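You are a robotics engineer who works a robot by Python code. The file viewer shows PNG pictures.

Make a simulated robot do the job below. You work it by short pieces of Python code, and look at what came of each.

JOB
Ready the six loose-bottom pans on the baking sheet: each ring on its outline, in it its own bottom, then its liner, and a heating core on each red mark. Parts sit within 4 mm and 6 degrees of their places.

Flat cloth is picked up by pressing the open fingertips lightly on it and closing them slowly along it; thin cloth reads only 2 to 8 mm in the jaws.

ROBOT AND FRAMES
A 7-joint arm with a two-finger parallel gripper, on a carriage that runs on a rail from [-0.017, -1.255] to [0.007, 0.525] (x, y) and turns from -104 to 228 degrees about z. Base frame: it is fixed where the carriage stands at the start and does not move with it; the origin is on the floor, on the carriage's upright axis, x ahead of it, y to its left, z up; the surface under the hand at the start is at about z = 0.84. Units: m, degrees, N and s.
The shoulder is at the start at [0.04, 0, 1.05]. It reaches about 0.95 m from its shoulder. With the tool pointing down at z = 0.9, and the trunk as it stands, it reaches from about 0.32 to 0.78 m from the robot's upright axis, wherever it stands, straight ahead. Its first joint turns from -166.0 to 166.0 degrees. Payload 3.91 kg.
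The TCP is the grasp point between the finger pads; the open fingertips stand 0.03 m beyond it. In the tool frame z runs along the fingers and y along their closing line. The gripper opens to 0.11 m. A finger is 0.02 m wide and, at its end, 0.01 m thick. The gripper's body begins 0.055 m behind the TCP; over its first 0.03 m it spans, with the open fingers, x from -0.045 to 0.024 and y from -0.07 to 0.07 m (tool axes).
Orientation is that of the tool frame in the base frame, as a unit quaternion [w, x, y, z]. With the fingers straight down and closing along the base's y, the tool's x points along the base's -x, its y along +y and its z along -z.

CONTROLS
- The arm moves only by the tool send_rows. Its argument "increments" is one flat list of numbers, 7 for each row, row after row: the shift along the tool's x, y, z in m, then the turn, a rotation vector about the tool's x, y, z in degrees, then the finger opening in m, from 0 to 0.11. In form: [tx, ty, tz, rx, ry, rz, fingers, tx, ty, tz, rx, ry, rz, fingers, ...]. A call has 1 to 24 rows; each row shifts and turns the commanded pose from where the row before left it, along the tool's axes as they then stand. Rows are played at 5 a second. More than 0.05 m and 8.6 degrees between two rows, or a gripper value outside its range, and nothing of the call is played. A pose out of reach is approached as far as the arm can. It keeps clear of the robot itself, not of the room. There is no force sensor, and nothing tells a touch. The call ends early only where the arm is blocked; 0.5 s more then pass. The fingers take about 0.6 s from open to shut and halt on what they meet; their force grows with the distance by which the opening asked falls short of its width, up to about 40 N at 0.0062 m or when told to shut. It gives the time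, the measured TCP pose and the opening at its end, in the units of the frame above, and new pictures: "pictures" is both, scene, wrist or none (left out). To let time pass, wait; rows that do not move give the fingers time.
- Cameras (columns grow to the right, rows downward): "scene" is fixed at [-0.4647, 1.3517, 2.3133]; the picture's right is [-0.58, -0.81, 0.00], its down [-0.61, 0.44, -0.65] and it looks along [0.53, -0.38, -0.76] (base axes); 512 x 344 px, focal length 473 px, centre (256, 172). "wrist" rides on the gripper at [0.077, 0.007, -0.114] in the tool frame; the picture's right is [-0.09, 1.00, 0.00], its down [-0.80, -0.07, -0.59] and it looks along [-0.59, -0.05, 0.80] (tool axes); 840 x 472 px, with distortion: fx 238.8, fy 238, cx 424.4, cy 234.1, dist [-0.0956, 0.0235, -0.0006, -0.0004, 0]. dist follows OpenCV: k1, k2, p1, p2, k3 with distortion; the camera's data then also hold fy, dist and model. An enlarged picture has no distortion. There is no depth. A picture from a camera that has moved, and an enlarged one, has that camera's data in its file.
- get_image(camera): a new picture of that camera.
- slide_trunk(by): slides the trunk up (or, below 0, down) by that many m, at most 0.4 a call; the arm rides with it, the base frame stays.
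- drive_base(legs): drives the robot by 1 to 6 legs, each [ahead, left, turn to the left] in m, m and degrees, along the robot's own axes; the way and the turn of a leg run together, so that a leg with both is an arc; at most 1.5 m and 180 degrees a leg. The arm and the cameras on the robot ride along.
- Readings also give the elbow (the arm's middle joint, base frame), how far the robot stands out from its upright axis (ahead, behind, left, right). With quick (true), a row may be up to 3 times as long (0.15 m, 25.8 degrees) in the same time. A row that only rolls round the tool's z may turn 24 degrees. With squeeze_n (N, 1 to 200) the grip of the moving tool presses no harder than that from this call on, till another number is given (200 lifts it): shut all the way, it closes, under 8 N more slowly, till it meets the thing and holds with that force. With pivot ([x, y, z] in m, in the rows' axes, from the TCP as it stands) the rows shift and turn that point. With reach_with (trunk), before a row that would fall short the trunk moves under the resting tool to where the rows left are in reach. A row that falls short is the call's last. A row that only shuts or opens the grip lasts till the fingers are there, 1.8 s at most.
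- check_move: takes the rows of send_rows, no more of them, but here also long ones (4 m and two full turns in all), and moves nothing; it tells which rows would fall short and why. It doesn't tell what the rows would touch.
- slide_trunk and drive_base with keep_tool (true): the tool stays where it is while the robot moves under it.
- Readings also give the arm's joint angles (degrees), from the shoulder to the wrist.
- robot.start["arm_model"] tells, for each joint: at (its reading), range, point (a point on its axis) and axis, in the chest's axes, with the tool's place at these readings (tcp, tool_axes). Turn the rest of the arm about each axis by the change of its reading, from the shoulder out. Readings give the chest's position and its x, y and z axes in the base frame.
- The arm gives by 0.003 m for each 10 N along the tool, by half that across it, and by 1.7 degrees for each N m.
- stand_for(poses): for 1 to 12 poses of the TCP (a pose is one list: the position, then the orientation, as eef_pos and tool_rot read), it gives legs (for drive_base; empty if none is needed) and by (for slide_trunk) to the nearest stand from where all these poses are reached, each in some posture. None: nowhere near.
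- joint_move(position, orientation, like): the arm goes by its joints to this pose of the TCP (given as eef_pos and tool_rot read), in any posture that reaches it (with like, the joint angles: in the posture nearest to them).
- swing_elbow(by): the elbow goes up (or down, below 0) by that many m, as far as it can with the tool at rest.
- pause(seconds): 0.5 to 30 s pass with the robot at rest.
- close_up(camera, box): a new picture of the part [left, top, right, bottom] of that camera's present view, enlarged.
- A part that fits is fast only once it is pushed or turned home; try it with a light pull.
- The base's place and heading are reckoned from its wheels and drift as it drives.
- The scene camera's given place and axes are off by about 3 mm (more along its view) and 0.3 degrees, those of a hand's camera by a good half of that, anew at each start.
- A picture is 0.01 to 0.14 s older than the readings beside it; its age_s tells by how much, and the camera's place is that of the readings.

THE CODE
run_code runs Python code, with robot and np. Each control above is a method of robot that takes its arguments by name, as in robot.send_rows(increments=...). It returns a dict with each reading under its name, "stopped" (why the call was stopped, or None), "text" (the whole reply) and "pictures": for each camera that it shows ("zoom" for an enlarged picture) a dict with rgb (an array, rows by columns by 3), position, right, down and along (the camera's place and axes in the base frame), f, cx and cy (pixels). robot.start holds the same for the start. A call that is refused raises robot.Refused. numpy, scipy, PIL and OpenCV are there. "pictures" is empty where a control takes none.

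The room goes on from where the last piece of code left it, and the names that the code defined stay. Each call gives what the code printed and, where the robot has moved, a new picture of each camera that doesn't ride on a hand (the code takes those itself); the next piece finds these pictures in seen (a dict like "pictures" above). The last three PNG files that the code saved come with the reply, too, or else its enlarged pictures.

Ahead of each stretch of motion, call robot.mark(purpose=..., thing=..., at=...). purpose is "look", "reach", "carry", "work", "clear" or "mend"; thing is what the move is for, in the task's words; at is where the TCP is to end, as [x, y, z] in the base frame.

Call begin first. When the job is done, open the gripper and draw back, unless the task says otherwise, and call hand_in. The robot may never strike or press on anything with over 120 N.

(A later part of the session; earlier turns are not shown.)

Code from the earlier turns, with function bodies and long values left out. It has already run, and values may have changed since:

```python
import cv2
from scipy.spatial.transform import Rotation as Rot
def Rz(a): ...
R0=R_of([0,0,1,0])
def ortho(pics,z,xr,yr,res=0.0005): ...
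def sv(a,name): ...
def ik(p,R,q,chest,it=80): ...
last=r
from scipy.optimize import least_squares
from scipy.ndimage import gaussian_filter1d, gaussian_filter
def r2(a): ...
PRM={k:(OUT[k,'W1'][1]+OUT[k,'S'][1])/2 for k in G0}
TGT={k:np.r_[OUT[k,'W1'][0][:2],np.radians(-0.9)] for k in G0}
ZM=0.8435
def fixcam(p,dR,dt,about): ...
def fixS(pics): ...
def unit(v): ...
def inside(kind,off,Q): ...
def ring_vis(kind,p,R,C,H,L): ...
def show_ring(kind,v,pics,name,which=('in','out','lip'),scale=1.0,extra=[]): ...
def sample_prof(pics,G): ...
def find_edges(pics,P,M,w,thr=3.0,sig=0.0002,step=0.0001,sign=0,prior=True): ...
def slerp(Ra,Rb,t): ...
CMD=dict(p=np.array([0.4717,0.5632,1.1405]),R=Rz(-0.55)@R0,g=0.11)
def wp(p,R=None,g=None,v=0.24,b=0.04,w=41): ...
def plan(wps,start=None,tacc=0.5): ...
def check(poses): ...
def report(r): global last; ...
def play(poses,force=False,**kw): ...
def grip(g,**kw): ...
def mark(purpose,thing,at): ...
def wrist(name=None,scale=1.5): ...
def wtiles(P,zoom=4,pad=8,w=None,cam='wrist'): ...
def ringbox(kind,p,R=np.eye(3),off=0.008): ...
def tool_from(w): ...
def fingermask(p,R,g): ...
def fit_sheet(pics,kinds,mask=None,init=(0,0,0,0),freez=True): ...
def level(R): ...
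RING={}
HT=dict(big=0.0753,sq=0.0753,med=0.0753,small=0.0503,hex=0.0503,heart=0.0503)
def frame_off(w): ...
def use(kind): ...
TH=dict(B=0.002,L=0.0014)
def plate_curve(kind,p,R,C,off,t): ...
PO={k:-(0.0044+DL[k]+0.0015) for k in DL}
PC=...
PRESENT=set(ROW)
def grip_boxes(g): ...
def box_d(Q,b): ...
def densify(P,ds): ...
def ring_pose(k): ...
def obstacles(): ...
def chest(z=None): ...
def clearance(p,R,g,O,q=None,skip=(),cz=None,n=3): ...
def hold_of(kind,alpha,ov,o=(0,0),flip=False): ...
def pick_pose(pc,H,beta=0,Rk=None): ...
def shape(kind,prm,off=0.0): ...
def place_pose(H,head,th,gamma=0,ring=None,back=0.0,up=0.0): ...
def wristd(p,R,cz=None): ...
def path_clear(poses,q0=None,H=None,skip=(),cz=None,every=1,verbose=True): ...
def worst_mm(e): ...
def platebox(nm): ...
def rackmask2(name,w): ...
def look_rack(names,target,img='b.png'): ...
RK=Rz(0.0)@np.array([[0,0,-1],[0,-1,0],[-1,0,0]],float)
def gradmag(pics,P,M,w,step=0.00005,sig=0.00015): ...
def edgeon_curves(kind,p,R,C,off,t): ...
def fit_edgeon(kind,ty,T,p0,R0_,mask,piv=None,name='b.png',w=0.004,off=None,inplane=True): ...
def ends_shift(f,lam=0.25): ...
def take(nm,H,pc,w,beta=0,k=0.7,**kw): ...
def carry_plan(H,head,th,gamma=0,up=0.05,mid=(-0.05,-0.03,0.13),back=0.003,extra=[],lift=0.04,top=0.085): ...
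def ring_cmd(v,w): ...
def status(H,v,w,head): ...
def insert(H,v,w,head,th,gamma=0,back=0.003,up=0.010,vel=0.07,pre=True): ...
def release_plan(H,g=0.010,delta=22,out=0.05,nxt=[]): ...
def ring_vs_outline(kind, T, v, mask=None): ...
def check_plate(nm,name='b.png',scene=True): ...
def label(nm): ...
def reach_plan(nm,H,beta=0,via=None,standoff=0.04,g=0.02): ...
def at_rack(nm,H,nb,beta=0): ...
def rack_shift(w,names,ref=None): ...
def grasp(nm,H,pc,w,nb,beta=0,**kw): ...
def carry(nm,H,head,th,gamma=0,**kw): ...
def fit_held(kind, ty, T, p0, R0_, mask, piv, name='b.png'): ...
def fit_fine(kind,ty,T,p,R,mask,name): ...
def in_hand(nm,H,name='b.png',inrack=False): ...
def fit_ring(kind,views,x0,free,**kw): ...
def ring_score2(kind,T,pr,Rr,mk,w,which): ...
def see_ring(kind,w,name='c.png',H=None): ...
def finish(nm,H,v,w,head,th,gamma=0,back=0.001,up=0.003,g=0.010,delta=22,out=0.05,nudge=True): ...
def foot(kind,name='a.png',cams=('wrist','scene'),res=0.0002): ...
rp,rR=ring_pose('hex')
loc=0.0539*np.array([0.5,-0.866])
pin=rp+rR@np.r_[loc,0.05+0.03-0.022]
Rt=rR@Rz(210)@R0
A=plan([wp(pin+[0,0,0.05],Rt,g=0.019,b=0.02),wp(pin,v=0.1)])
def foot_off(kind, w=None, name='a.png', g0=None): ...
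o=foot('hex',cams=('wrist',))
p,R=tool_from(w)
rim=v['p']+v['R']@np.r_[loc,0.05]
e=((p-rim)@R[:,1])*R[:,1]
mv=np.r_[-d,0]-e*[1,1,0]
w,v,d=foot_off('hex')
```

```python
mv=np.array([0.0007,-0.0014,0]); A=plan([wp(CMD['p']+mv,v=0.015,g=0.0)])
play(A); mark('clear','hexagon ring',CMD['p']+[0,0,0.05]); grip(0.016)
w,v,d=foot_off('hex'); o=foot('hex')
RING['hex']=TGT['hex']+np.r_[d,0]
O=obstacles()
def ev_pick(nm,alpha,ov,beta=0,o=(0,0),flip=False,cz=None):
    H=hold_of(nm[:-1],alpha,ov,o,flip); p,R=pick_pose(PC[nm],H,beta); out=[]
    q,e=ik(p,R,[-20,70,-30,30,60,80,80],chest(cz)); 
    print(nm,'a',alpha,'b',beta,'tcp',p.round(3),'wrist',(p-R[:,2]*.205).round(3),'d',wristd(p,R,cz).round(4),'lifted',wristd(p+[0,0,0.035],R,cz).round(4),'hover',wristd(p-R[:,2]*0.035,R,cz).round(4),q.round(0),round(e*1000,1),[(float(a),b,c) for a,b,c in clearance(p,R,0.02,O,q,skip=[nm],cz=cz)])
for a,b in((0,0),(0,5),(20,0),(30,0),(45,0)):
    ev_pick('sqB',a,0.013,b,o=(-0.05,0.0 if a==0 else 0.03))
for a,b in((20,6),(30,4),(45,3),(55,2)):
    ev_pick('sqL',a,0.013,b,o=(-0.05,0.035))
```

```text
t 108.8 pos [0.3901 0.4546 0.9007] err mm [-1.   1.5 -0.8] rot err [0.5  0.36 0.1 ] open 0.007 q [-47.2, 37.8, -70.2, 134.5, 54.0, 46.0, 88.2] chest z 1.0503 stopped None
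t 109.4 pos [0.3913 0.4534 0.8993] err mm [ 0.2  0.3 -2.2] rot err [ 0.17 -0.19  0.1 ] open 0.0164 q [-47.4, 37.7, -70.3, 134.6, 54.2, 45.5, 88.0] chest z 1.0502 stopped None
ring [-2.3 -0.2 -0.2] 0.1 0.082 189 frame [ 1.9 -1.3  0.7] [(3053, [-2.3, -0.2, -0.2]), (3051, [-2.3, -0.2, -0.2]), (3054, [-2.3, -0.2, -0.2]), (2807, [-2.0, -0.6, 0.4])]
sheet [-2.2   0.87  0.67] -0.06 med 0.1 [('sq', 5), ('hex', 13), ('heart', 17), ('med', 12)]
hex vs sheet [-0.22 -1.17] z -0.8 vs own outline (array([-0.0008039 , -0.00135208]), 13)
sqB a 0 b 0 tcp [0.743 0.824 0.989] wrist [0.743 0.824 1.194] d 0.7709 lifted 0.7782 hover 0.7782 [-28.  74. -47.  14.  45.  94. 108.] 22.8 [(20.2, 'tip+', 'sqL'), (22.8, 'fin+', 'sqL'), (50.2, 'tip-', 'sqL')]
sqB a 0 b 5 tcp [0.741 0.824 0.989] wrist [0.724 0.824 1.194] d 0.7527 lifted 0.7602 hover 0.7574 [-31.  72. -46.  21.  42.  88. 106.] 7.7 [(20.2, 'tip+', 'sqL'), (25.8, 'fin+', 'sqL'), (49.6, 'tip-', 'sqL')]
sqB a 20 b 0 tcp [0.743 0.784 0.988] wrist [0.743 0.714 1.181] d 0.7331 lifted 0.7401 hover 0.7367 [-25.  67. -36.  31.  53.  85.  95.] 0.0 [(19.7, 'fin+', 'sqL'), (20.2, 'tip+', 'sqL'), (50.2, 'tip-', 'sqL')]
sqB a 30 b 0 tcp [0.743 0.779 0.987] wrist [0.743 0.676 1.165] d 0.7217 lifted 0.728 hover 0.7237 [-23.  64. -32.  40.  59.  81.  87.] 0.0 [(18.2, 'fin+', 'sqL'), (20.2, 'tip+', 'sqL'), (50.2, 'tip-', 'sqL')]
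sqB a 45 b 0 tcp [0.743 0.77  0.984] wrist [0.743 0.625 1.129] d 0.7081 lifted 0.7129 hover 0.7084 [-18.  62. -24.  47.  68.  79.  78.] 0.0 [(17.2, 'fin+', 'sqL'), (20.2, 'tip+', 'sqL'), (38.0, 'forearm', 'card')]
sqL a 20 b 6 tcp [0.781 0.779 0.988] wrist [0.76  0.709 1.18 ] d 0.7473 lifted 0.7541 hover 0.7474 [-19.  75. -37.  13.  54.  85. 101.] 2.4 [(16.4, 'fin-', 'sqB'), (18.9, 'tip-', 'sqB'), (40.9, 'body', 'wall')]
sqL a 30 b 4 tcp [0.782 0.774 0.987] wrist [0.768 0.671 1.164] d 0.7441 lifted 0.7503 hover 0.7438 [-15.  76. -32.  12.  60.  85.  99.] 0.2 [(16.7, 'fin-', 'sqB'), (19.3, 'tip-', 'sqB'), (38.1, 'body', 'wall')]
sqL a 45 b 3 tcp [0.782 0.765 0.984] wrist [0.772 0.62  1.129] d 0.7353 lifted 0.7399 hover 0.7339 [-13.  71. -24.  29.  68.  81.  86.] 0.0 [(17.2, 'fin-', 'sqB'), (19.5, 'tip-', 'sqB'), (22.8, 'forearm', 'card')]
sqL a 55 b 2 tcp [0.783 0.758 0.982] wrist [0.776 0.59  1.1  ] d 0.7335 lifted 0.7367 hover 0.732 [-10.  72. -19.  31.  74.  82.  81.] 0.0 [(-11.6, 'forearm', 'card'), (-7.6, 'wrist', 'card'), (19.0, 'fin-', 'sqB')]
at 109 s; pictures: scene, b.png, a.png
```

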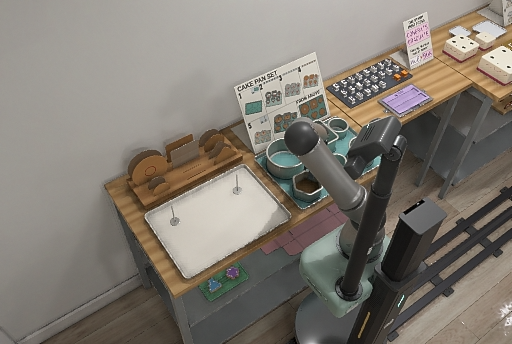

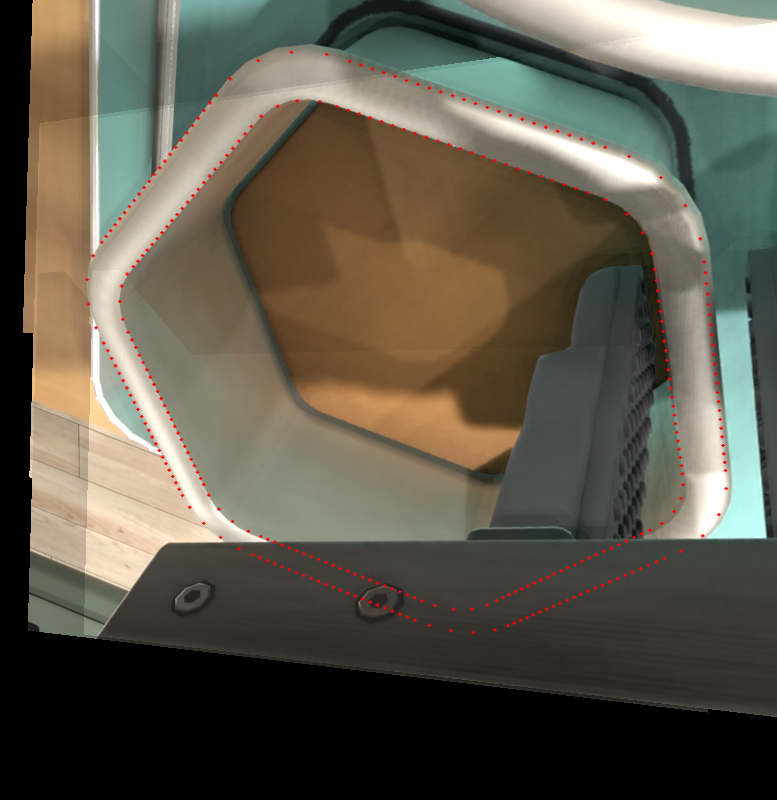

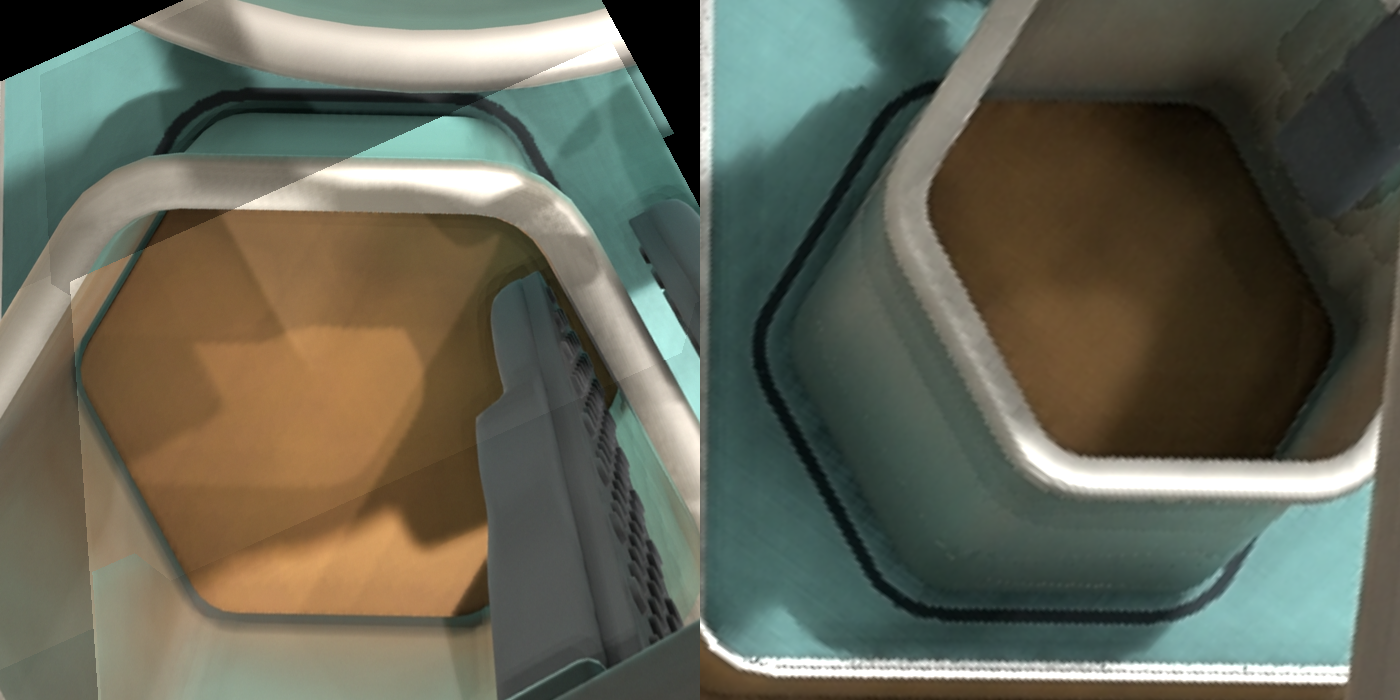

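```python
cz=1.14
for a,b in((10,0),(15,0),(20,0)): ev_pick('sqB',a,0.013,b,o=(-0.05,0.03),cz=cz)
for a,b in((20,6),(25,5),(30,4),(35,4)): ev_pick('sqL',a,0.013,b,o=(-0.05,0.035),cz=cz)
for a,b in((0,4),(8,3),(12,3),(16,2)): ev_pick('medB',a,0.012,b,cz=cz)
for a,b in((0,0),(10,0)): ev_pick('medL',a,0.012,b,cz=cz)
for a,b in((45,11),(55,8),(65,7),(75,7)): ev_pick('bigB',a,0.013,b,cz=cz)
for a,b in((55,8),(65,6),(75,5)): ev_pick('bigB',a,0.013,b,cz=1.05)
for a,b in((50,0),(60,0)): ev_pick('bigL',a,0.013,b,cz=cz)
for a,b in((35,0),(40,0),(50,0)): ev_pick('smallB',a,0.012,b,cz=cz)
```

```text
sqB a 10 b 0 tcp [0.743 0.789 0.989] wrist [0.743 0.753 1.191] d 0.7343 lifted 0.7375 hover 0.7356 [-28.  75. -40.  30.  49.  81.  97.] 0.0 [(20.2, 'tip+', 'sqL'), (21.4, 'fin+', 'sqL'), (50.2, 'tip-', 'sqL')]
sqB a 15 b 0 tcp [0.743 0.787 0.989] wrist [0.743 0.734 1.187] d 0.7281 lifted 0.7312 hover 0.7286 [-27.  73. -38.  35.  52.  78.  93.] 0.0 [(20.2, 'tip+', 'sqL'), (20.6, 'fin+', 'sqL'), (50.2, 'tip-', 'sqL')]
sqB a 20 b 0 tcp [0.743 0.784 0.988] wrist [0.743 0.714 1.181] d 0.7225 lifted 0.7253 hover 0.7221 [-26.  71. -35.  39.  55.  76.  89.] 0.0 [(19.7, 'fin+', 'sqL'), (20.2, 'tip+', 'sqL'), (50.2, 'tip-', 'sqL')]
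sqL a 20 b 6 tcp [0.781 0.779 0.988] wrist [0.76  0.709 1.18 ] d 0.737 lifted 0.7397 hover 0.7331 [-23.  76. -36.  27.  55.  74.  93.] 0.0 [(16.4, 'fin-', 'sqB'), (18.9, 'tip-', 'sqB'), (40.9, 'body', 'wall')]
sqL a 25 b 5 tcp [0.782 0.776 0.988] wrist [0.764 0.69  1.173] d 0.7361 lifted 0.7384 hover 0.7321 [-21.  76. -33.  28.  58.  74.  90.] 0.0 [(16.6, 'fin-', 'sqB'), (19.1, 'tip-', 'sqB'), (39.5, 'body', 'wall')]
sqL a 30 b 4 tcp [0.782 0.774 0.987] wrist [0.768 0.671 1.164] d 0.7357 lifted 0.7377 hover 0.7318 [-19.  76. -31.  29.  61.  75.  88.] 0.0 [(16.7, 'fin-', 'sqB'), (19.3, 'tip-', 'sqB'), (38.1, 'body', 'wall')]
sqL a 35 b 4 tcp [0.782 0.771 0.986] wrist [0.768 0.654 1.154] d 0.7322 lifted 0.7337 hover 0.7277 [-18.  75. -28.  32.  64.  74.  84.] 0.0 [(16.5, 'fin-', 'sqB'), (19.2, 'tip-', 'sqB'), (38.0, 'body', 'wall')]
medB a 0 b 4 tcp [0.781 0.688 0.965] wrist [0.767 0.688 1.169] d 0.7384 lifted 0.7406 hover 0.7383 [-22.  79. -45.  26.  44.  79.  93.] 0.0 [(19.7, 'tip-', 'medL'), (21.2, 'fin-', 'medL'), (39.0, 'body', 'wall')]
medB a 8 b 3 tcp [0.782 0.678 0.964] wrist [0.771 0.65  1.167] d 0.735 lifted 0.7371 hover 0.7345 [-19.  77. -41.  29.  49.  78.  88.] 0.0 [(19.8, 'tip-', 'medL'), (21.8, 'fin-', 'medL'), (37.4, 'body', 'wall')]
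medB a 12 b 3 tcp [0.782 0.674 0.963] wrist [0.771 0.631 1.164] d 0.732 lifted 0.734 hover 0.7311 [-18.  76. -39.  32.  51.  77.  85.] 0.0 [(19.8, 'tip-', 'medL'), (21.8, 'fin-', 'medL'), (37.4, 'body', 'wall')]
medB a 16 b 2 tcp [0.782 0.669 0.962] wrist [0.775 0.613 1.159] d 0.7335 lifted 0.7353 hover 0.7329 [-16.  76. -37.  31.  53.  78.  84.] 0.0 [(20.0, 'tip-', 'medL'), (22.4, 'fin-', 'medL'), (30.0, 'forearm', 'card')]
medL a 0 b 0 tcp [0.743 0.688 0.965] wrist [0.743 0.688 1.17 ] d 0.7148 lifted 0.7172 hover 0.7172 [-28.  72. -45.  44.  44.  76.  88.] 0.0 [(20.2, 'tip+', 'medB'), (20.2, 'tip-', 'heartB'), (23.0, 'fin-', 'heartB')]
medL a 10 b 0 tcp [0.743 0.676 0.964] wrist [0.743 0.64  1.166] d 0.7056 lifted 0.7077 hover 0.7068 [-25.  69. -40.  49.  50.  74.  81.] 0.0 [(20.2, 'tip+', 'medB'), (20.2, 'tip-', 'heartB'), (23.3, 'fin-', 'heartB')]
bigB a 45 b 11 tcp [0.78  0.916 0.988] wrist [0.741 0.774 1.13 ] d 0.7368 lifted 0.7371 hover 0.7227 [-25.  78. -24.  28.  71.  60.  90.] 0.0 [(16.3, 'fin-', 'bigL'), (17.8, 'motor', 'sqB'), (18.2, 'tip-', 'bigL')]
bigB a 55 b 8 tcp [0.781 0.906 0.975] wrist [0.753 0.739 1.092] d 0.7388 lifted 0.7373 hover 0.7254 [-21.  82. -17.  25.  77.  63.  83.] 0.0 [(-3.1, 'motor', 'sqB'), (-0.5, 'motor', 'sqL'), (9.7, 'fin+', 'sqL')]
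bigB a 65 b 7 tcp [0.782 0.898 0.962] wrist [0.757 0.713 1.048] d 0.7398 lifted 0.7362 hover 0.7267 [-17.  86. -11.  24.  83.  65.  76.] 0.0 [(-11.9, 'motor', 'sqL'), (-11.8, 'motor', 'sqB'), (-9.4, 'body', 'sqB')]
bigB a 75 b 7 tcp [0.782 0.892 0.947] wrist [0.757 0.696 0.999] d 0.7432 lifted 0.7374 hover 0.7305 [-15.  93.  -6.  17.  88.  67.  73.] 0.0 [(-20.9, 'body', 'sqL'), (-20.5, 'flange', 'sqL'), (-19.4, 'body', 'sqB')]
bigB a 55 b 8 tcp [0.781 0.906 0.975] wrist [0.753 0.739 1.092] d 0.7384 lifted 0.7412 hover 0.7275 [-21.  75. -19.  26.  75.  67.  89.] 0.0 [(-3.1, 'motor', 'sqB'), (-0.5, 'motor', 'sqL'), (9.7, 'fin+', 'sqL')]
bigB a 65 b 6 tcp [0.782 0.898 0.962] wrist [0.761 0.713 1.048] d 0.7377 lifted 0.7385 hover 0.727 [-18.  78. -13.  26.  81.  68.  82.] 0.0 [(-11.9, 'motor', 'sqL'), (-11.3, 'motor', 'sqB'), (-9.4, 'body', 'sqB')]
bigB a 75 b 5 tcp [0.783 0.892 0.947] wrist [0.765 0.695 1.   ] d 0.739 lifted 0.7375 hover 0.7286 [-15.  82.  -7.  25.  87.  70.  76.] 0.0 [(-21.0, 'flange', 'sqL'), (-20.9, 'body', 'sqL'), (-20.1, 'body', 'sqB')]
bigL a 50 b 0 tcp [0.744 0.91  0.982] wrist [0.744 0.753 1.114] d 0.7338 lifted 0.7334 hover 0.7256 [-23.  78. -19.  31.  73.  70.  85.] 0.0 [(10.5, 'motor', 'sqB'), (10.5, 'motor', 'sqL'), (19.8, 'fin-', 'sqB')]
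bigL a 60 b 0 tcp [0.744 0.901 0.969] wrist [0.744 0.724 1.071] d 0.728 lifted 0.7256 hover 0.719 [-20.  79. -13.  35.  79.  69.  75.] 0.0 [(-10.6, 'motor', 'sqB'), (-0.7, 'motor', 'sqL'), (1.7, 'body', 'sqB')]
smallB a 35 b 0 tcp [0.704 0.949 0.93 ] wrist [0.704 0.832 1.098] d 0.7256 lifted 0.7244 hover 0.7163 [-33.  77. -26.  37.  65.  64.  91.] 0.0 [(-0.7, 'motor', 'sqB'), (3.8, 'body', 'bigL'), (5.7, 'body', 'sqB')]
smallB a 40 b 0 tcp [0.704 0.946 0.927] wrist [0.704 0.814 1.084] d 0.7192 lifted 0.7173 hover 0.709 [-32.  76. -23.  41.  69.  63.  85.] 0.0 [(-5.1, 'body', 'sqB'), (-0.7, 'motor', 'sqB'), (5.8, 'body', 'bigL')]
smallB a 50 b 0 tcp [0.704 0.939 0.92 ] wrist [0.704 0.782 1.052] d 0.7104 lifted 0.7069 hover 0.6988 [-28.  76. -16.  46.  76.  61.  74.] 0.0 [(-19.7, 'body', 'sqB'), (-0.7, 'flange', 'sqB'), (-0.7, 'motor', 'sqB')]
at 109 s; pictures: none, as the robot has not moved
```

```python
mark('clear','hexagon ring',CMD['p']+[0,0,0.09])
r=robot.slide_trunk(by=0.09); CMD['p']=CMD['p']+[0,0,0.09]; report(r); print(r['trunk travel left (down, up)'])
H=hold_of('sq',15,0.014,o=(-0.05,0.028))
A,pp=reach_plan('sqB',H,via=[wp(CMD['p']+[0.06,0.06,0.05],slerp(CMD['R'],pick_pose(PC['sqB'],H)[1],0.15),b=0.06)]); Q=path_clear(A); print(check(A))
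```

```text
t 111.1 pos [0.3898 0.4533 0.9902] err mm [-1.3  0.2 -1.3] rot err [ 0.06 -0.22  0.1 ] open 0.0164 q [-48.1, 37.8, -71.2, 134.8, 54.2, 45.9, 88.0] chest z 1.1376 stopped None
[-0.585, 0.005]
rows 14 ik err 0.0 q end [-28.  71. -44.  34.  56.  83.  92.] q min [-55.  37. -73.  34.  49.  47.  86.] max [-28.  71. -44. 134.  56.  83.  95.] max step 14.0
   [((24.7, 13), ('tip+', 'sqB')), ((24.7, 13), ('tip-', 'sqB')), ((30.3, 13), ('tip+', 'sqL')), ((52.7, 13), ('fin+', 'sqB')), ((52.7, 13), ('fin-', 'sqB')), ((53.9, 13), ('fin+', 'sqL')), ((55.7, 0), ('tip+', 'ring big'))]
every row is in reach
at 111 s; pictures: scene
```

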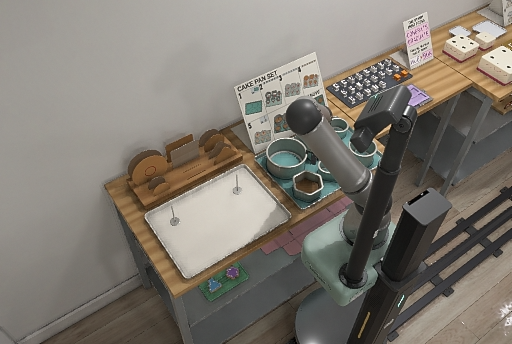

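```python
mark('reach',label('sqB'),pp); play(A)
def at_rack(nm,H,nb,beta=0,d=None):
    w=wrist('a.png'); ds=rack_shift(w,nb) if nb else []
    if d is None: d=np.median(ds,axis=0) if ds else np.zeros(3)
    T=wtiles(platebox(nm),5,w=w)
    f=fit_edgeon(nm[:-1],nm[-1],T,PC[nm]+d,RK,rackmask2(nm,w),name='b.png')
    print('edge-on',((f['p']-PC[nm])*1000).round(2),np.degrees(Rot.from_matrix(f['R']@RK.T).as_rotvec()).round(2),f['info'],round(f['med'],3),f['n'],'with ends',((f['p']+ends_shift(f)-PC[nm])*1000).round(2),'frame',(frame_off(w)[0]*1000).round(1))
    return w,f,d
w,f,d=at_rack('sqB',H,['sqL','smallL','smallB'],d=np.zeros(3))
```

```text
t 114.3 pos [0.7421 0.7782 1.0269] err mm [-1.4 -0.3  0.4] rot err [-0.13 -0.4  -0.05] open 0.0201 q [-28.4, 69.8, -42.6, 36.4, 54.8, 81.4, 91.8] chest z 1.1396 stopped None
sqL [ 0.6  1.1 -2.1] 0.044 98
smallL [ 10.6 -12.4  26.3] 0.095 38
numpy/_core/fromnumeric.py:3860: RuntimeWarning: Mean of empty slice.
  return _methods._mean(a, axis=axis, dtype=dtype,
numpy/_core/_methods.py:144: RuntimeWarning: invalid value encountered in scalar divide
  ret = ret.dtype.type(ret / rcount)
smallB [ -23.9   67.7 -143.3] nan 0
edge-on [ 1.66 -0.    0.  ] [ 0.   -0.03  0.01] [(np.float64(1.05), 35), (np.float64(-0.1), 129)] 0.039 153 with ends [ 1.66 -0.59  1.17] frame [ 1.3  0.4 -0.9]
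at 114 s; pictures: scene, a.png, b.png
```

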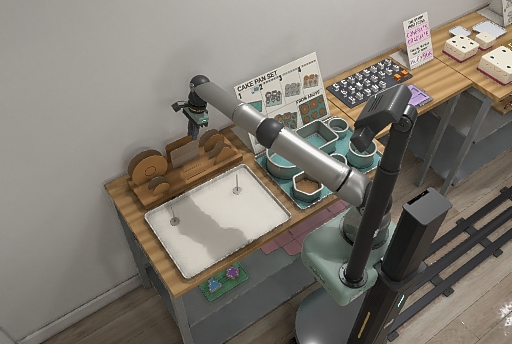

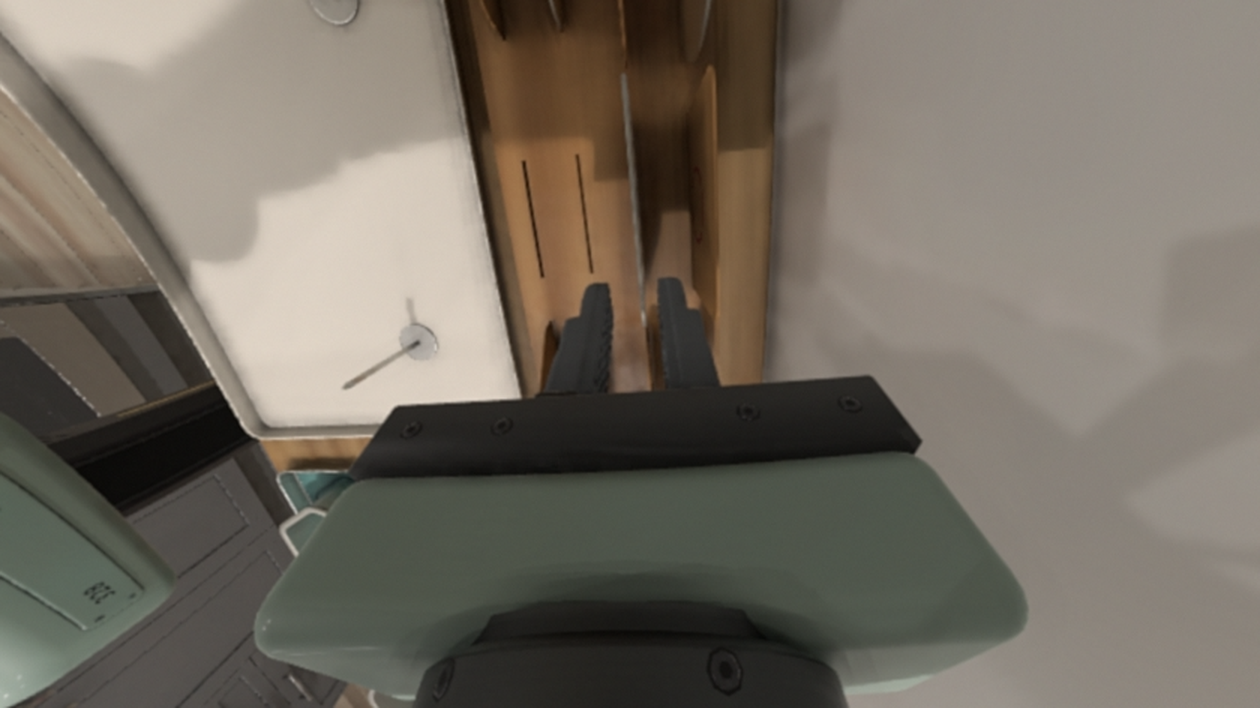

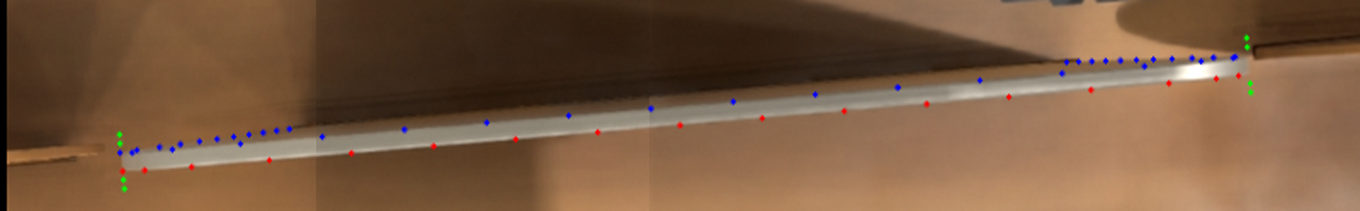

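```python
H1,w2=grasp('sqB',H,PC['sqB']+[0.0016,-0.0004,0.0005],w,['sqL'])
_,_,Hc=in_hand('sqB',H1,inrack=True)
PRESENT.discard('sqB')
C_=carry_plan(H1,90,42,-15,top=0.06,mid=(-0.08,-0.005,0.135),up=0.08,back=0.005); path_clear(C_,H=H1); print(check(C_))
O=obstacles(); p,R=place_pose(H1,90,42,-15,back=0.003,up=0.001); print(clearance(p,R,0.01,O))
```

```text
sqL [ 0.6  1.1 -2. ] 0.046 96
t 115.6 pos [0.7453 0.7901 0.9892] err mm [-0.6  1.4  1.4] rot err [-0.13 -0.4  -0.05] open 0.0201 q [-28.4, 73.2, -41.4, 35.0, 55.0, 78.6, 92.4] chest z 1.1396 stopped None
t 116.1 pos [0.7446 0.7897 0.9878] err mm [-1.3  1.   0. ] rot err [ 0.03 -0.08 -0.01] open 0.001 q [-28.2, 73.5, -41.2, 34.6, 55.1, 78.9, 92.5] chest z 1.1396 stopped None
sqL [ 1.  -1.9 -5.6] 0.05 105
in tool [-3.9  1.2  3.3]
in hand: tilt [ 2.5  -0.    0.63] shift [ 3.12 -2.76 -0.18] [None, (3.3, 129)] 0.016 92
rows 22 ik err 0.0 q end [ 13.  55. -50.  93.  73. 100. 103.] q min [-39.  40. -52.  31.  51.  79.  87.] max [ 13.  74. -41.  97.  73. 102. 105.] max step 11.0
   [((4.7, 0), ('plate', 'rack')), ((9.7, 21), ('plate', 'ring sq')), ((22.3, 2), ('plate', 'medL')), ((22.8, 0), ('plate', 'bigL')), ((24.6, 21), ('plate', 'ring big')), ((27.7, 0), ('tip+', 'sqL')), ((31.1, 0), ('fin+', 'sqL'))]
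every row is in reach
[(np.float64(9.2), 'fin+', 'ring sq'), (np.float64(14.2), 'tip+', 'ring sq'), (np.float64(25.1), 'motor', 'ring med')]
at 116 s; pictures: scene, b.png
```

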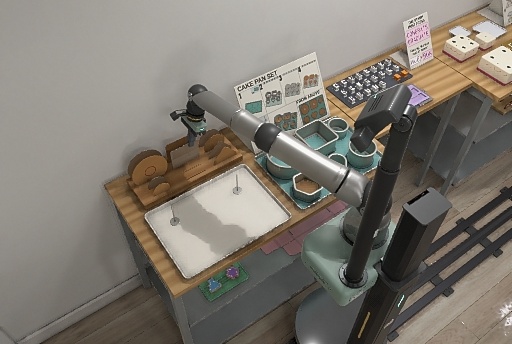

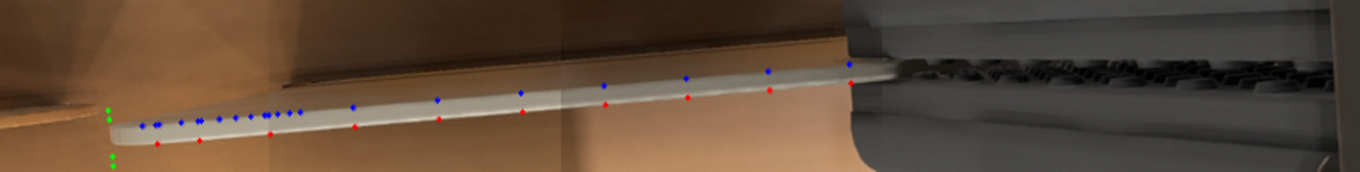

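```python
ZR=0.872
def slot_meas(pics,nm,mask=None,d=np.zeros(3),hl=None):
    c=np.r_[PC[nm][:2],ZR]+d; k=nm[:-1]; C=np.array(pics[0]['position'])
    if hl is None:
        P=densify(shape(k,PRM[k],PO[k])[0],0.0005); P=P[PC[nm][2]-P[:,0]<ZR]; hl=np.abs(P[:,1]).max()+0.002
    ys=np.linspace(-hl*0.8,hl*0.8,17); t=np.arange(-0.007,0.0071,0.0001); P=c+np.c_[0*ys,ys,0*ys]; I=sample_prof(pics,P[:,None]+t[None,:,None]*[1,0,0]).sum(-1); out=[]
    for i in range(len(P)):
        if I[i].min()<=0 or (mask is not None and not mask(P[i:i+1],C)[0]): continue
        s=gaussian_filter1d(I[i],2); j=s.argmin()
        if j<25 or j>len(t)-26: continue
        bg=min(s[j-25],s[j+25])
        if s[j]>0.7*bg: continue
        m=(s[j-25:j+26]<(bg+s[j])/2); out.append(P[i]+[t[j-25:j+26][m].mean(),0,0])
    if len(out)<5: return []
    out=np.array(out); co=np.polyfit(out[:,1],out[:,0],1); ends=[]
    for sg in(-1,1):
        ys=c[1]+sg*(hl+np.arange(-0.009,0.0091,0.0001)); Q=np.c_[np.polyval(co,ys),ys,np.full(len(ys),c[2])]
        if mask is not None and not mask(Q[::20],C).all(): continue
        G=np.stack([Q,Q+[0.004,0,0],Q-[0.004,0,0]]); I=sample_prof(pics,G).sum(-1)
        if I.min()<=0: continue
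        g=gaussian_filter1d(I[0]/np.minimum(I[1],I[2]),3,order=1); j=g[5:-5].argmax()+5; ends.append((sg,Q[j]))
    return ends
for nm_,pics,ww in(('hover',[w],w),('pinch',[w2],w2),('pinch tiles',wtiles(np.vstack([platebox('hexB'),platebox('hexL')]),4),w2)):
    for s in('hexB','hexL'): print(nm_,s,[(e[0],((e[1]-PC[s])[:2]*1000).round(2)) for e in slot_meas(pics,s,fingermask(*tool_from(ww),0.02 if nm_=='hover' else 0))])
print(w['position'],w2['position'])
```

```text
hover hexB [(-1, array([  1.67, -43.97])), (1, array([ 1.69, 42.97]))]
hover hexL [(1, array([ 1.57, 42.77]))]
pinch hexB [(-1, array([  0.8 , -45.87])), (1, array([ 0.86, 41.67]))]
pinch hexL [(-1, array([  0.79, -45.97])), (1, array([ 0.81, 41.47]))]
pinch tiles hexB [(-1, array([  0.85, -46.17])), (1, array([ 0.87, 41.57]))]
pinch tiles hexL [(-1, array([  0.91, -46.17])), (1, array([ 0.9 , 41.67]))]
[0.7493 0.8235 1.1578] [0.7515 0.8335 1.1195]
at 116 s; pictures: 764_zoom.png, 765_zoom.png
```

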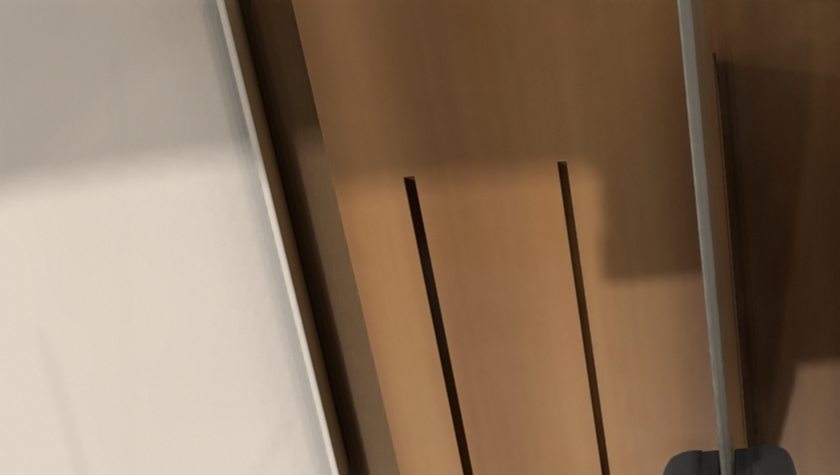

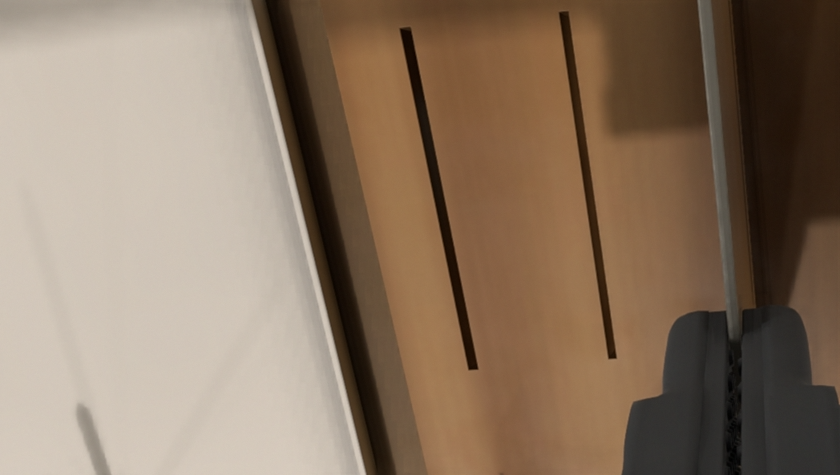

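```python
p,R=tool_from(w2); sh=R.T@(PC['sqB']+[0.0009,-0.0022,0.0]-p)-H['p']; print(sh*1000)
H1=dict(H); H1['p']=H['p']+sh*[1,0,1]; H1['ov']=H['ov']-sh[2]
def scene_plate(nm,H,v,w,name='d.png',free=('a','b','rn','off')):
    k,ty=nm[:-1],nm[-1]; use(k); p,R=tool_from(w); pc=p+R@H['p']; Rp=R@H['R']; P=shape(k,PRM[k],PO[k]+0.008)[0]
    T=fixS(wtiles(np.vstack([ringbox(k,v['p'],v['R']),np.c_[P,np.zeros(len(P))]@Rp.T+pc]),6,cam='scene',pad=2)); C=np.array(T[0]['position'])
    def gm(P,C):
        L=(P-p)@R; Cl=(C-p)@R; u=unit(Cl-L); ok=np.ones(len(P),bool)
        for s in np.arange(0,0.25,0.004):
            for b in grip_boxes(0.002).values(): ok&=box_d(L+u*s,b)>0.002
        return ok
    def rm(P,C):
        n=Rp[:,2]; t=((pc-C)@n)/((P-C)@n); Q=C+(P-C)*t[:,None]; return gm(P,C)&~((t<1)&(inside(k,PO[k],((Q-pc)@Rp)[:,:2])<0.003))
    vs=fit_ring(k,[T],np.r_[v['p'],v['rz']],['x','y'],ws=(0.003,0.002,0.001),mask=rm,which=('in','out')); dd=v['p']-vs['p']
    T=[fixcam(t,np.eye(3),dd,np.zeros(3)) for t in T]; C=C+dd
    val=dict(a=0.,b=0.,rn=0.,off=PO[k]); x=np.array([val[f] for f in free])
    def get(x): q=dict(val); q.update(zip(free,x)); return q,pc+R@[q['a'],0,q['b']],Rp@Rz(np.degrees(q['rn']))
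    for ww in(0.003,0.002,0.0012):
        q,pp,RR=get(x); P,M=plate_curve(k,pp,RR,C,q['off'],TH[ty]); t,ok,g=find_edges(T,P,M,ww,sig=0.0004,thr=10); ok&=gm(P,C)&((P[:,2]>v['z']+HT[k])|ring_vis(k,v['p'],v['R'],C,HT[k],P)); Q=P+M*t[:,None]
        def res(x): q,pp,RR=get(x); return ((plate_curve(k,pp,RR,C,q['off'],TH[ty])[0]-Q)*M).sum(1)[ok]*1000
        s=least_squares(res,x,loss='cauchy',f_scale=0.25,x_scale=0.001); x=s.x
    q,pp,RR=get(x); print('scene: ring shift',(dd*1000).round(1),round(vs['med'],2),vs['n'],'plate tool x %.1f z %.1f spin %.2f size %+.2f'%(q['a']*1000,q['b']*1000,np.degrees(q['rn']),(q['off']-PO[k])*1000),round(np.median(np.abs(s.fun)),2),len(s.fun))
    show_ring(k,v,T,name,('in','out'),extra=[(plate_curve(k,pp,RR,C,q['off'],TH[ty])[0][ok],(0,255,0))]); return q
w,v,HH=carry('sqB',H1,90,42,-15,top=0.06,mid=(-0.08,-0.005,0.135),up=0.08,back=0.005)
q=scene_plate('sqB',HH,v,w,'a.png')
```

```text
[-1.92529113  0.09495517  0.56820386]
rows 22 ik err 0.0 q end [ 12.  55. -50.  94.  73. 100. 102.] q min [-39.  40. -52.  31.  51.  79.  87.] max [ 12.  74. -41.  97.  73. 102. 105.] max step 11.0
   [((4.7, 1), ('plate', 'rack')), ((9.7, 21), ('plate', 'ring sq')), ((21.6, 0), ('plate', 'bigL')), ((23.5, 2), ('plate', 'medL')), ((24.6, 21), ('plate', 'ring big')), ((27.7, 0), ('tip+', 'sqL')), ((31.1, 0), ('fin+', 'sqL'))]
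t 120.9 pos [0.4955 0.2711 1.0157] err mm [ 0.3 -0.9 -4.2] rot err [-0.03 -0.23  0.26] open 0.001 q [14.0, 54.5, -47.0, 93.6, 71.6, 98.2, 102.1] chest z 1.1405 stopped None
in hand: tilt [ 2.59 -0.    0.78] shift [ 1.76 -2.98 -0.16] [None, (1.85, 296)] 0.032 136
ring [-0.9  0.8  0.8] 0.2 0.078 359 frame [-0.3  0.7  3.5] [(5702, [-0.9, 0.8, 0.8]), (5702, [-0.9, 0.8, 0.8]), (5687, [-0.9, 0.8, 0.8]), (5702, [-0.9, 0.8, 0.8])]
scene: ring shift [-0.5  1.5  0. ] 0.17 194 plate tool x -2.6 z -1.5 spin 0.08 size -0.18 0.24 161
at 121 s; pictures: scene, b.png, c.png, a.png
```

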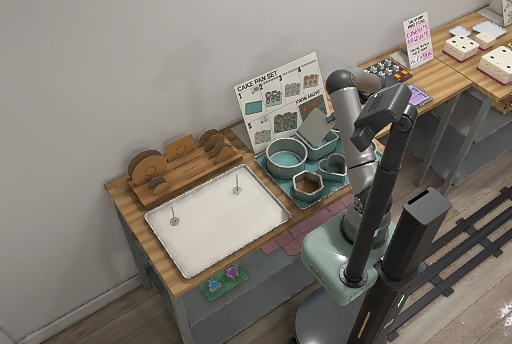

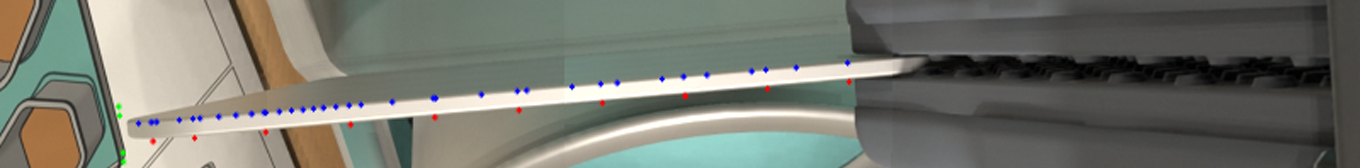

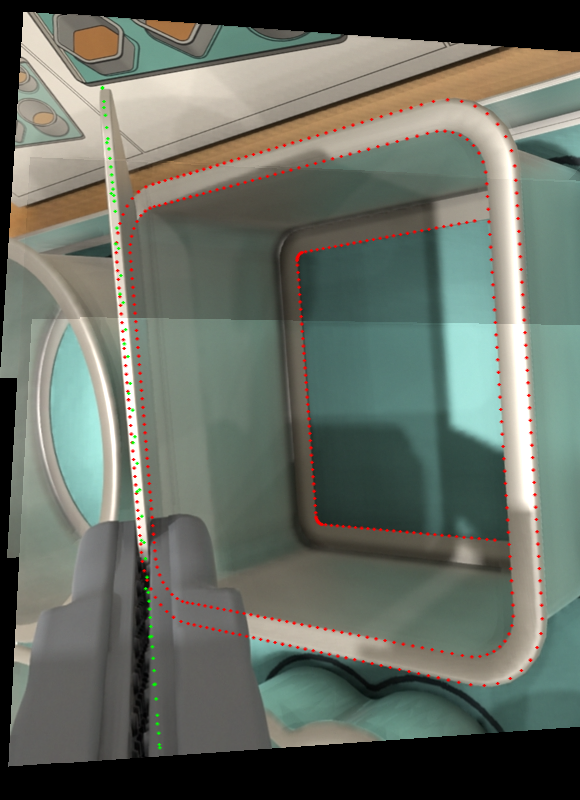

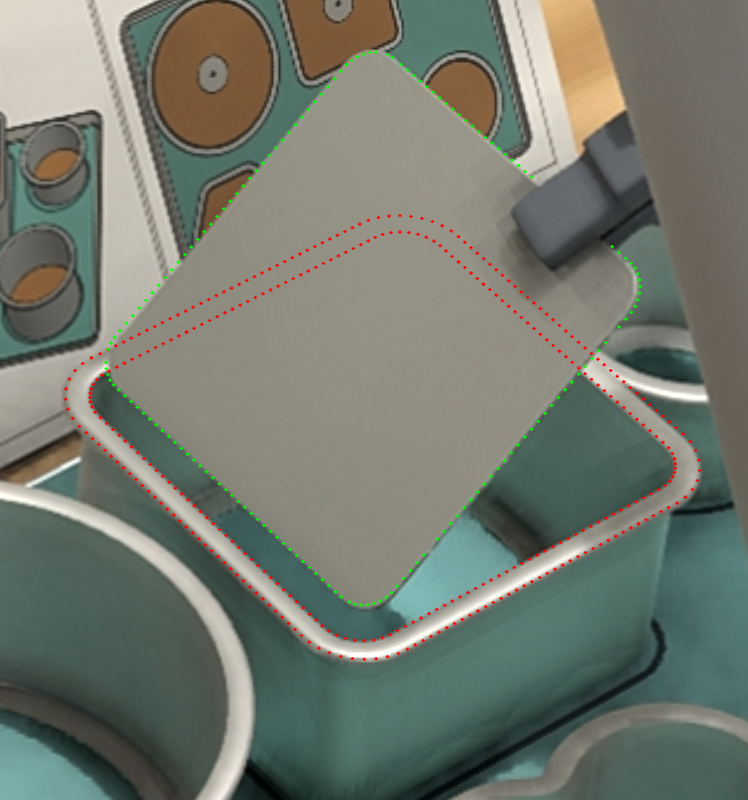

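```python
def fit_held(kind,ty,T,p0,R0_,mask,piv,name='b.png',rng=1.0):
    C=np.array(T[0]['position']); off=PO[kind]; t=TH[ty]; n=R0_[:,2]
    B,m,fc,h=edgeon_curves(kind,p0,R0_,C,off,t); vis=mask(B,C); sel=vis&(np.abs(fc)>0.2); B=B[sel]; near=fc[sel]>0; sd=np.sign((C-p0)@n)
    tt,G=gradmag(T,B,np.tile(n,(len(B),1)),0.006); G=np.minimum(G,40); i=np.arange(len(B))
    e=unit(p0-piv); e=unit(e-n*(e@n)); l=np.cross(n,e); a=(B-piv)@l; b=(B-piv)@e; best=(-1,); j=lambda x: np.clip(((x-tt[0])/0.00005).round().astype(int),0,len(tt)-1)
    for d in np.arange(-0.0006,0.00061,0.0001):
        for sa in np.radians(np.arange(-rng,rng+.01,0.125)):
            for sb in np.radians(np.arange(-rng,rng+.01,0.1)):
                s=d+sa*a+sb*b; g1=G[i,j(s-sd*t/2)]; g2=G[i,j(s+sd*t/2)]
                sc=((g1*near).sum()+g2.sum()+np.sqrt(g1*g2)[near].sum()*0.5)*(1-0.03*np.degrees(np.hypot(sa,sb)))
                if sc>best[0]: best=(sc,d,sa,sb)
    _,d,sa,sb=best; D=Rot.from_rotvec(np.cross(l,n)*sa+np.cross(e,n)*sb).as_matrix(); p=piv+D@(p0-piv)+n*d; R=D@R0_
    return fit_fine(kind,ty,T,p,R,mask,name)
w,T,HH=in_hand('sqB',H1)
q=scene_plate('sqB',HH,v,w,'a.png')
```

```text
in hand: tilt [ 0.06 -0.   -0.02] shift [ 1.79  0.16 -0.09] [None, (1.9, 361)] 0.067 136
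scene: ring shift [-0.5  1.5  0. ] 0.18 195 plate tool x -1.2 z -0.8 spin -0.12 size +0.05 0.09 162
at 121 s; pictures: b.png, a.png
```

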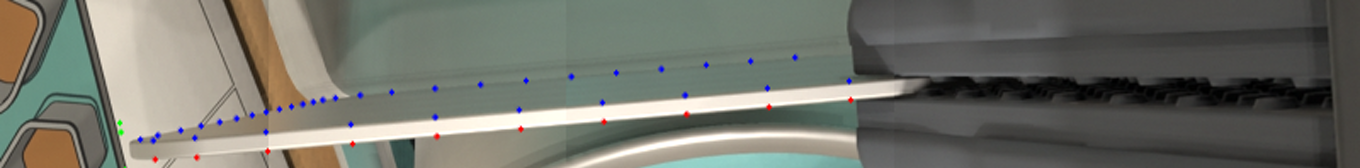

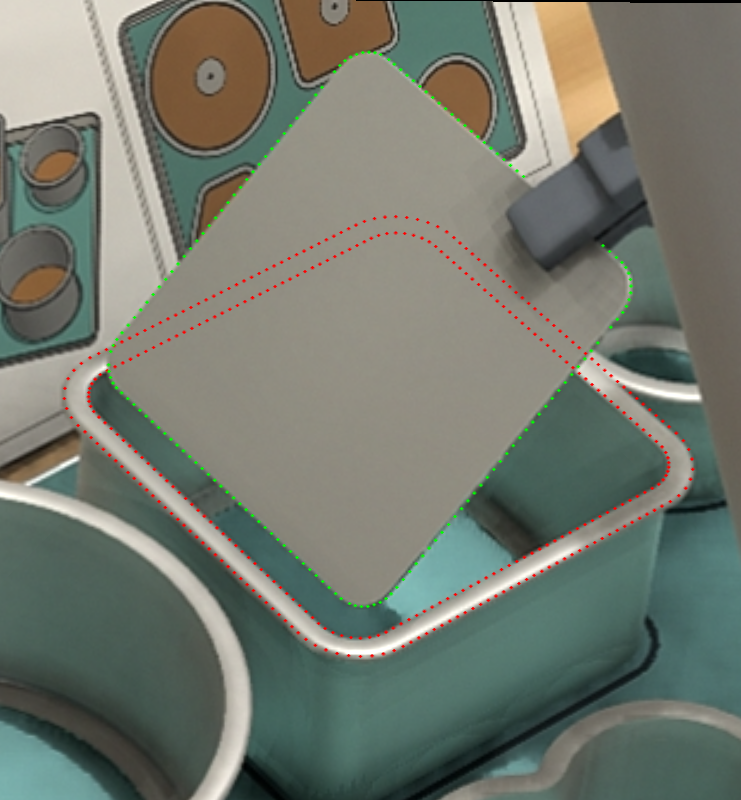

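```python
HH['p']=HH['p']+[-0.0004,0,-0.0006]; HH['ov']+=0.0006
w,v=insert(HH,v,w,90,42,-15,back=0.005,up=0.009,vel=0.08)
q=scene_plate('sqB',HH,v,w,'a.png',free=('a','b','rn'))
```

```text
t 122.5 pos [0.4894 0.275  0.9526] err mm [-3.6  0.6  0. ] rot err [ 0.02 -0.26  0.08] open 0.001 q [15.3, 60.5, -44.4, 94.2, 74.7, 95.0, 97.2] chest z 1.1403 stopped None
ring [-2.5  1.6  0.4] 0.58 0.06 320 frame [ 2.2 -0.3  0.4] [(5563, [-2.5, 1.6, 0.4]), (5563, [-2.5, 1.6, 0.4]), (5563, [-2.5, 1.6, 0.4]), (5563, [-2.5, 1.6, 0.4])]
low edge: height 13.9, on lip by 3.6 | wall gap 0.7 | lateral 0.6 | finger-rim 21.9 | tilt 42.0
scene: ring shift [-0.7  1.9  0. ] 0.17 255 plate tool x -0.4 z -0.1 spin 0.05 size +0.00 0.07 76
at 123 s; pictures: scene, c.png, a.png
```

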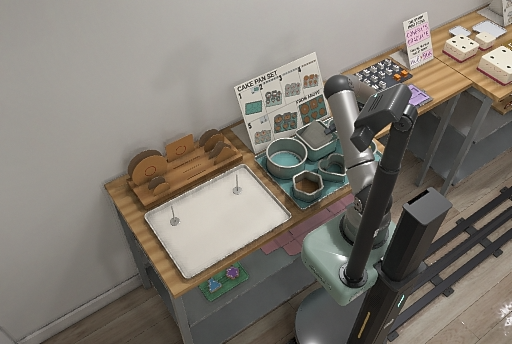

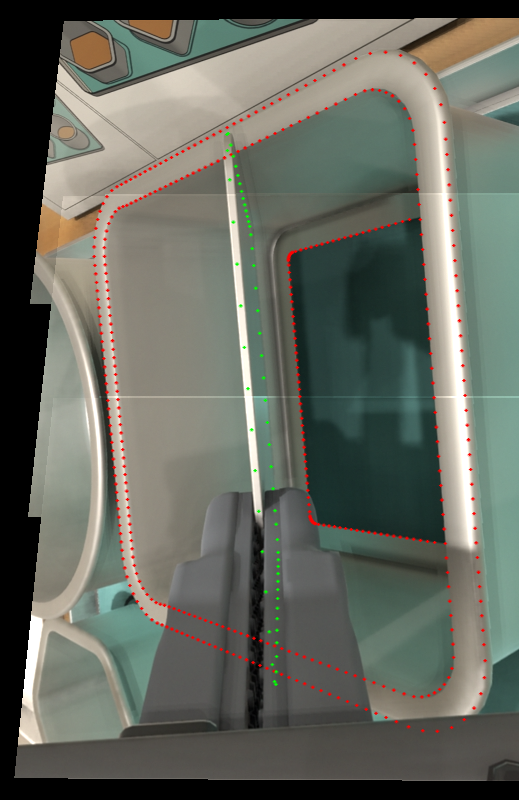

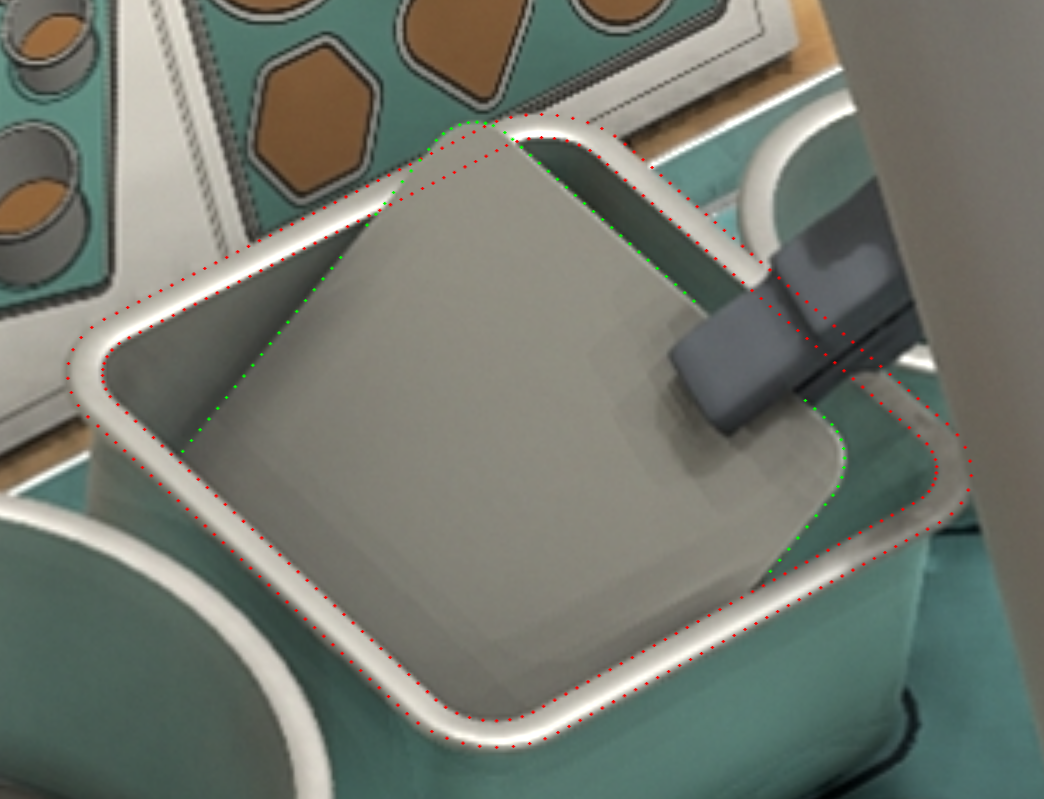

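```python
def release_plan(H,g=0.010,delta=22,out=0.05,nxt=[]):
    p,R=CMD['p'],CMD['R']; s=1 if R[2,1]<0 else -1
    E=p+R@[0,s*g/2,0.03-H['ov']+0.0005]; n=-s*R[:,1]; ax=unit(np.cross([0,0,1.],n)); wps=[]
    for a in(delta*0.4,delta*0.8):
        D=Rot.from_rotvec(ax*np.radians(a)).as_matrix(); wps.append(wp(E+D@(p-E),D@R,g=g,b=0.01,w=35))
    D=Rot.from_rotvec(ax*np.radians(delta)).as_matrix(); R2=D@R; p2=E+D@(p-E)
    wps.append(wp(p2-R2[:,2]*0.003,R2,b=0.008,w=35)); wps.append(wp(p2-R2[:,2]*out,R2,v=0.15,b=0.02))
    return plan(wps+nxt)
w,v=insert(HH,v,w,90,42,-15,back=0.0035,up=0.001,vel=0.05,pre=False)
Rl=release_plan(HH,0.010,16,0.045); path_clear(Rl); print(np.degrees(np.arcsin(-Rl[-1][1][2,2])))
```

```text
t 123.2 pos [0.4927 0.2777 0.9416] err mm [-1.5  2.3  0.5] rot err [ 0.04 -0.06 -0.21] open 0.001 q [15.5, 61.6, -43.6, 93.8, 75.3, 94.2, 96.9] chest z 1.1403 stopped None
ring [-2.7  2.6 -0.1] 0.72 0.08 326 frame [ 1.1 -2.5  0.8] [(5900, [-2.7, 2.6, -0.1]), (5920, [-2.7, 2.6, -0.1]), (5920, [-2.7, 2.6, -0.1]), (5920, [-2.7, 2.6, -0.1])]
low edge: height 2.7, on lip by 6.0 | wall gap -0.5 | lateral -1.6 | finger-rim 14.6 | tilt 41.9
rows 6 ik err 0.0 q end [  8.  55. -52. 100.  72.  84.  95.] q min [  7.  55. -52.  94.  72.  82.  94.] max [ 15.  61. -44. 101.  75.  93.  97.] max step 5.0
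   [((10.6, 0), ('fin+', 'ring sq')), ((15.6, 0), ('tip+', 'ring sq')), ((24.4, 0), ('motor', 'ring med')), ((26.2, 2), ('tip-', 'ring sq')), ((31.1, 0), ('body', 'ring med')), ((31.5, 0), ('fin-', 'ring sq')), ((63.1, 4), ('tip+', 'ring small'))]
55.059099795151596
at 123 s; pictures: scene, c.png
```

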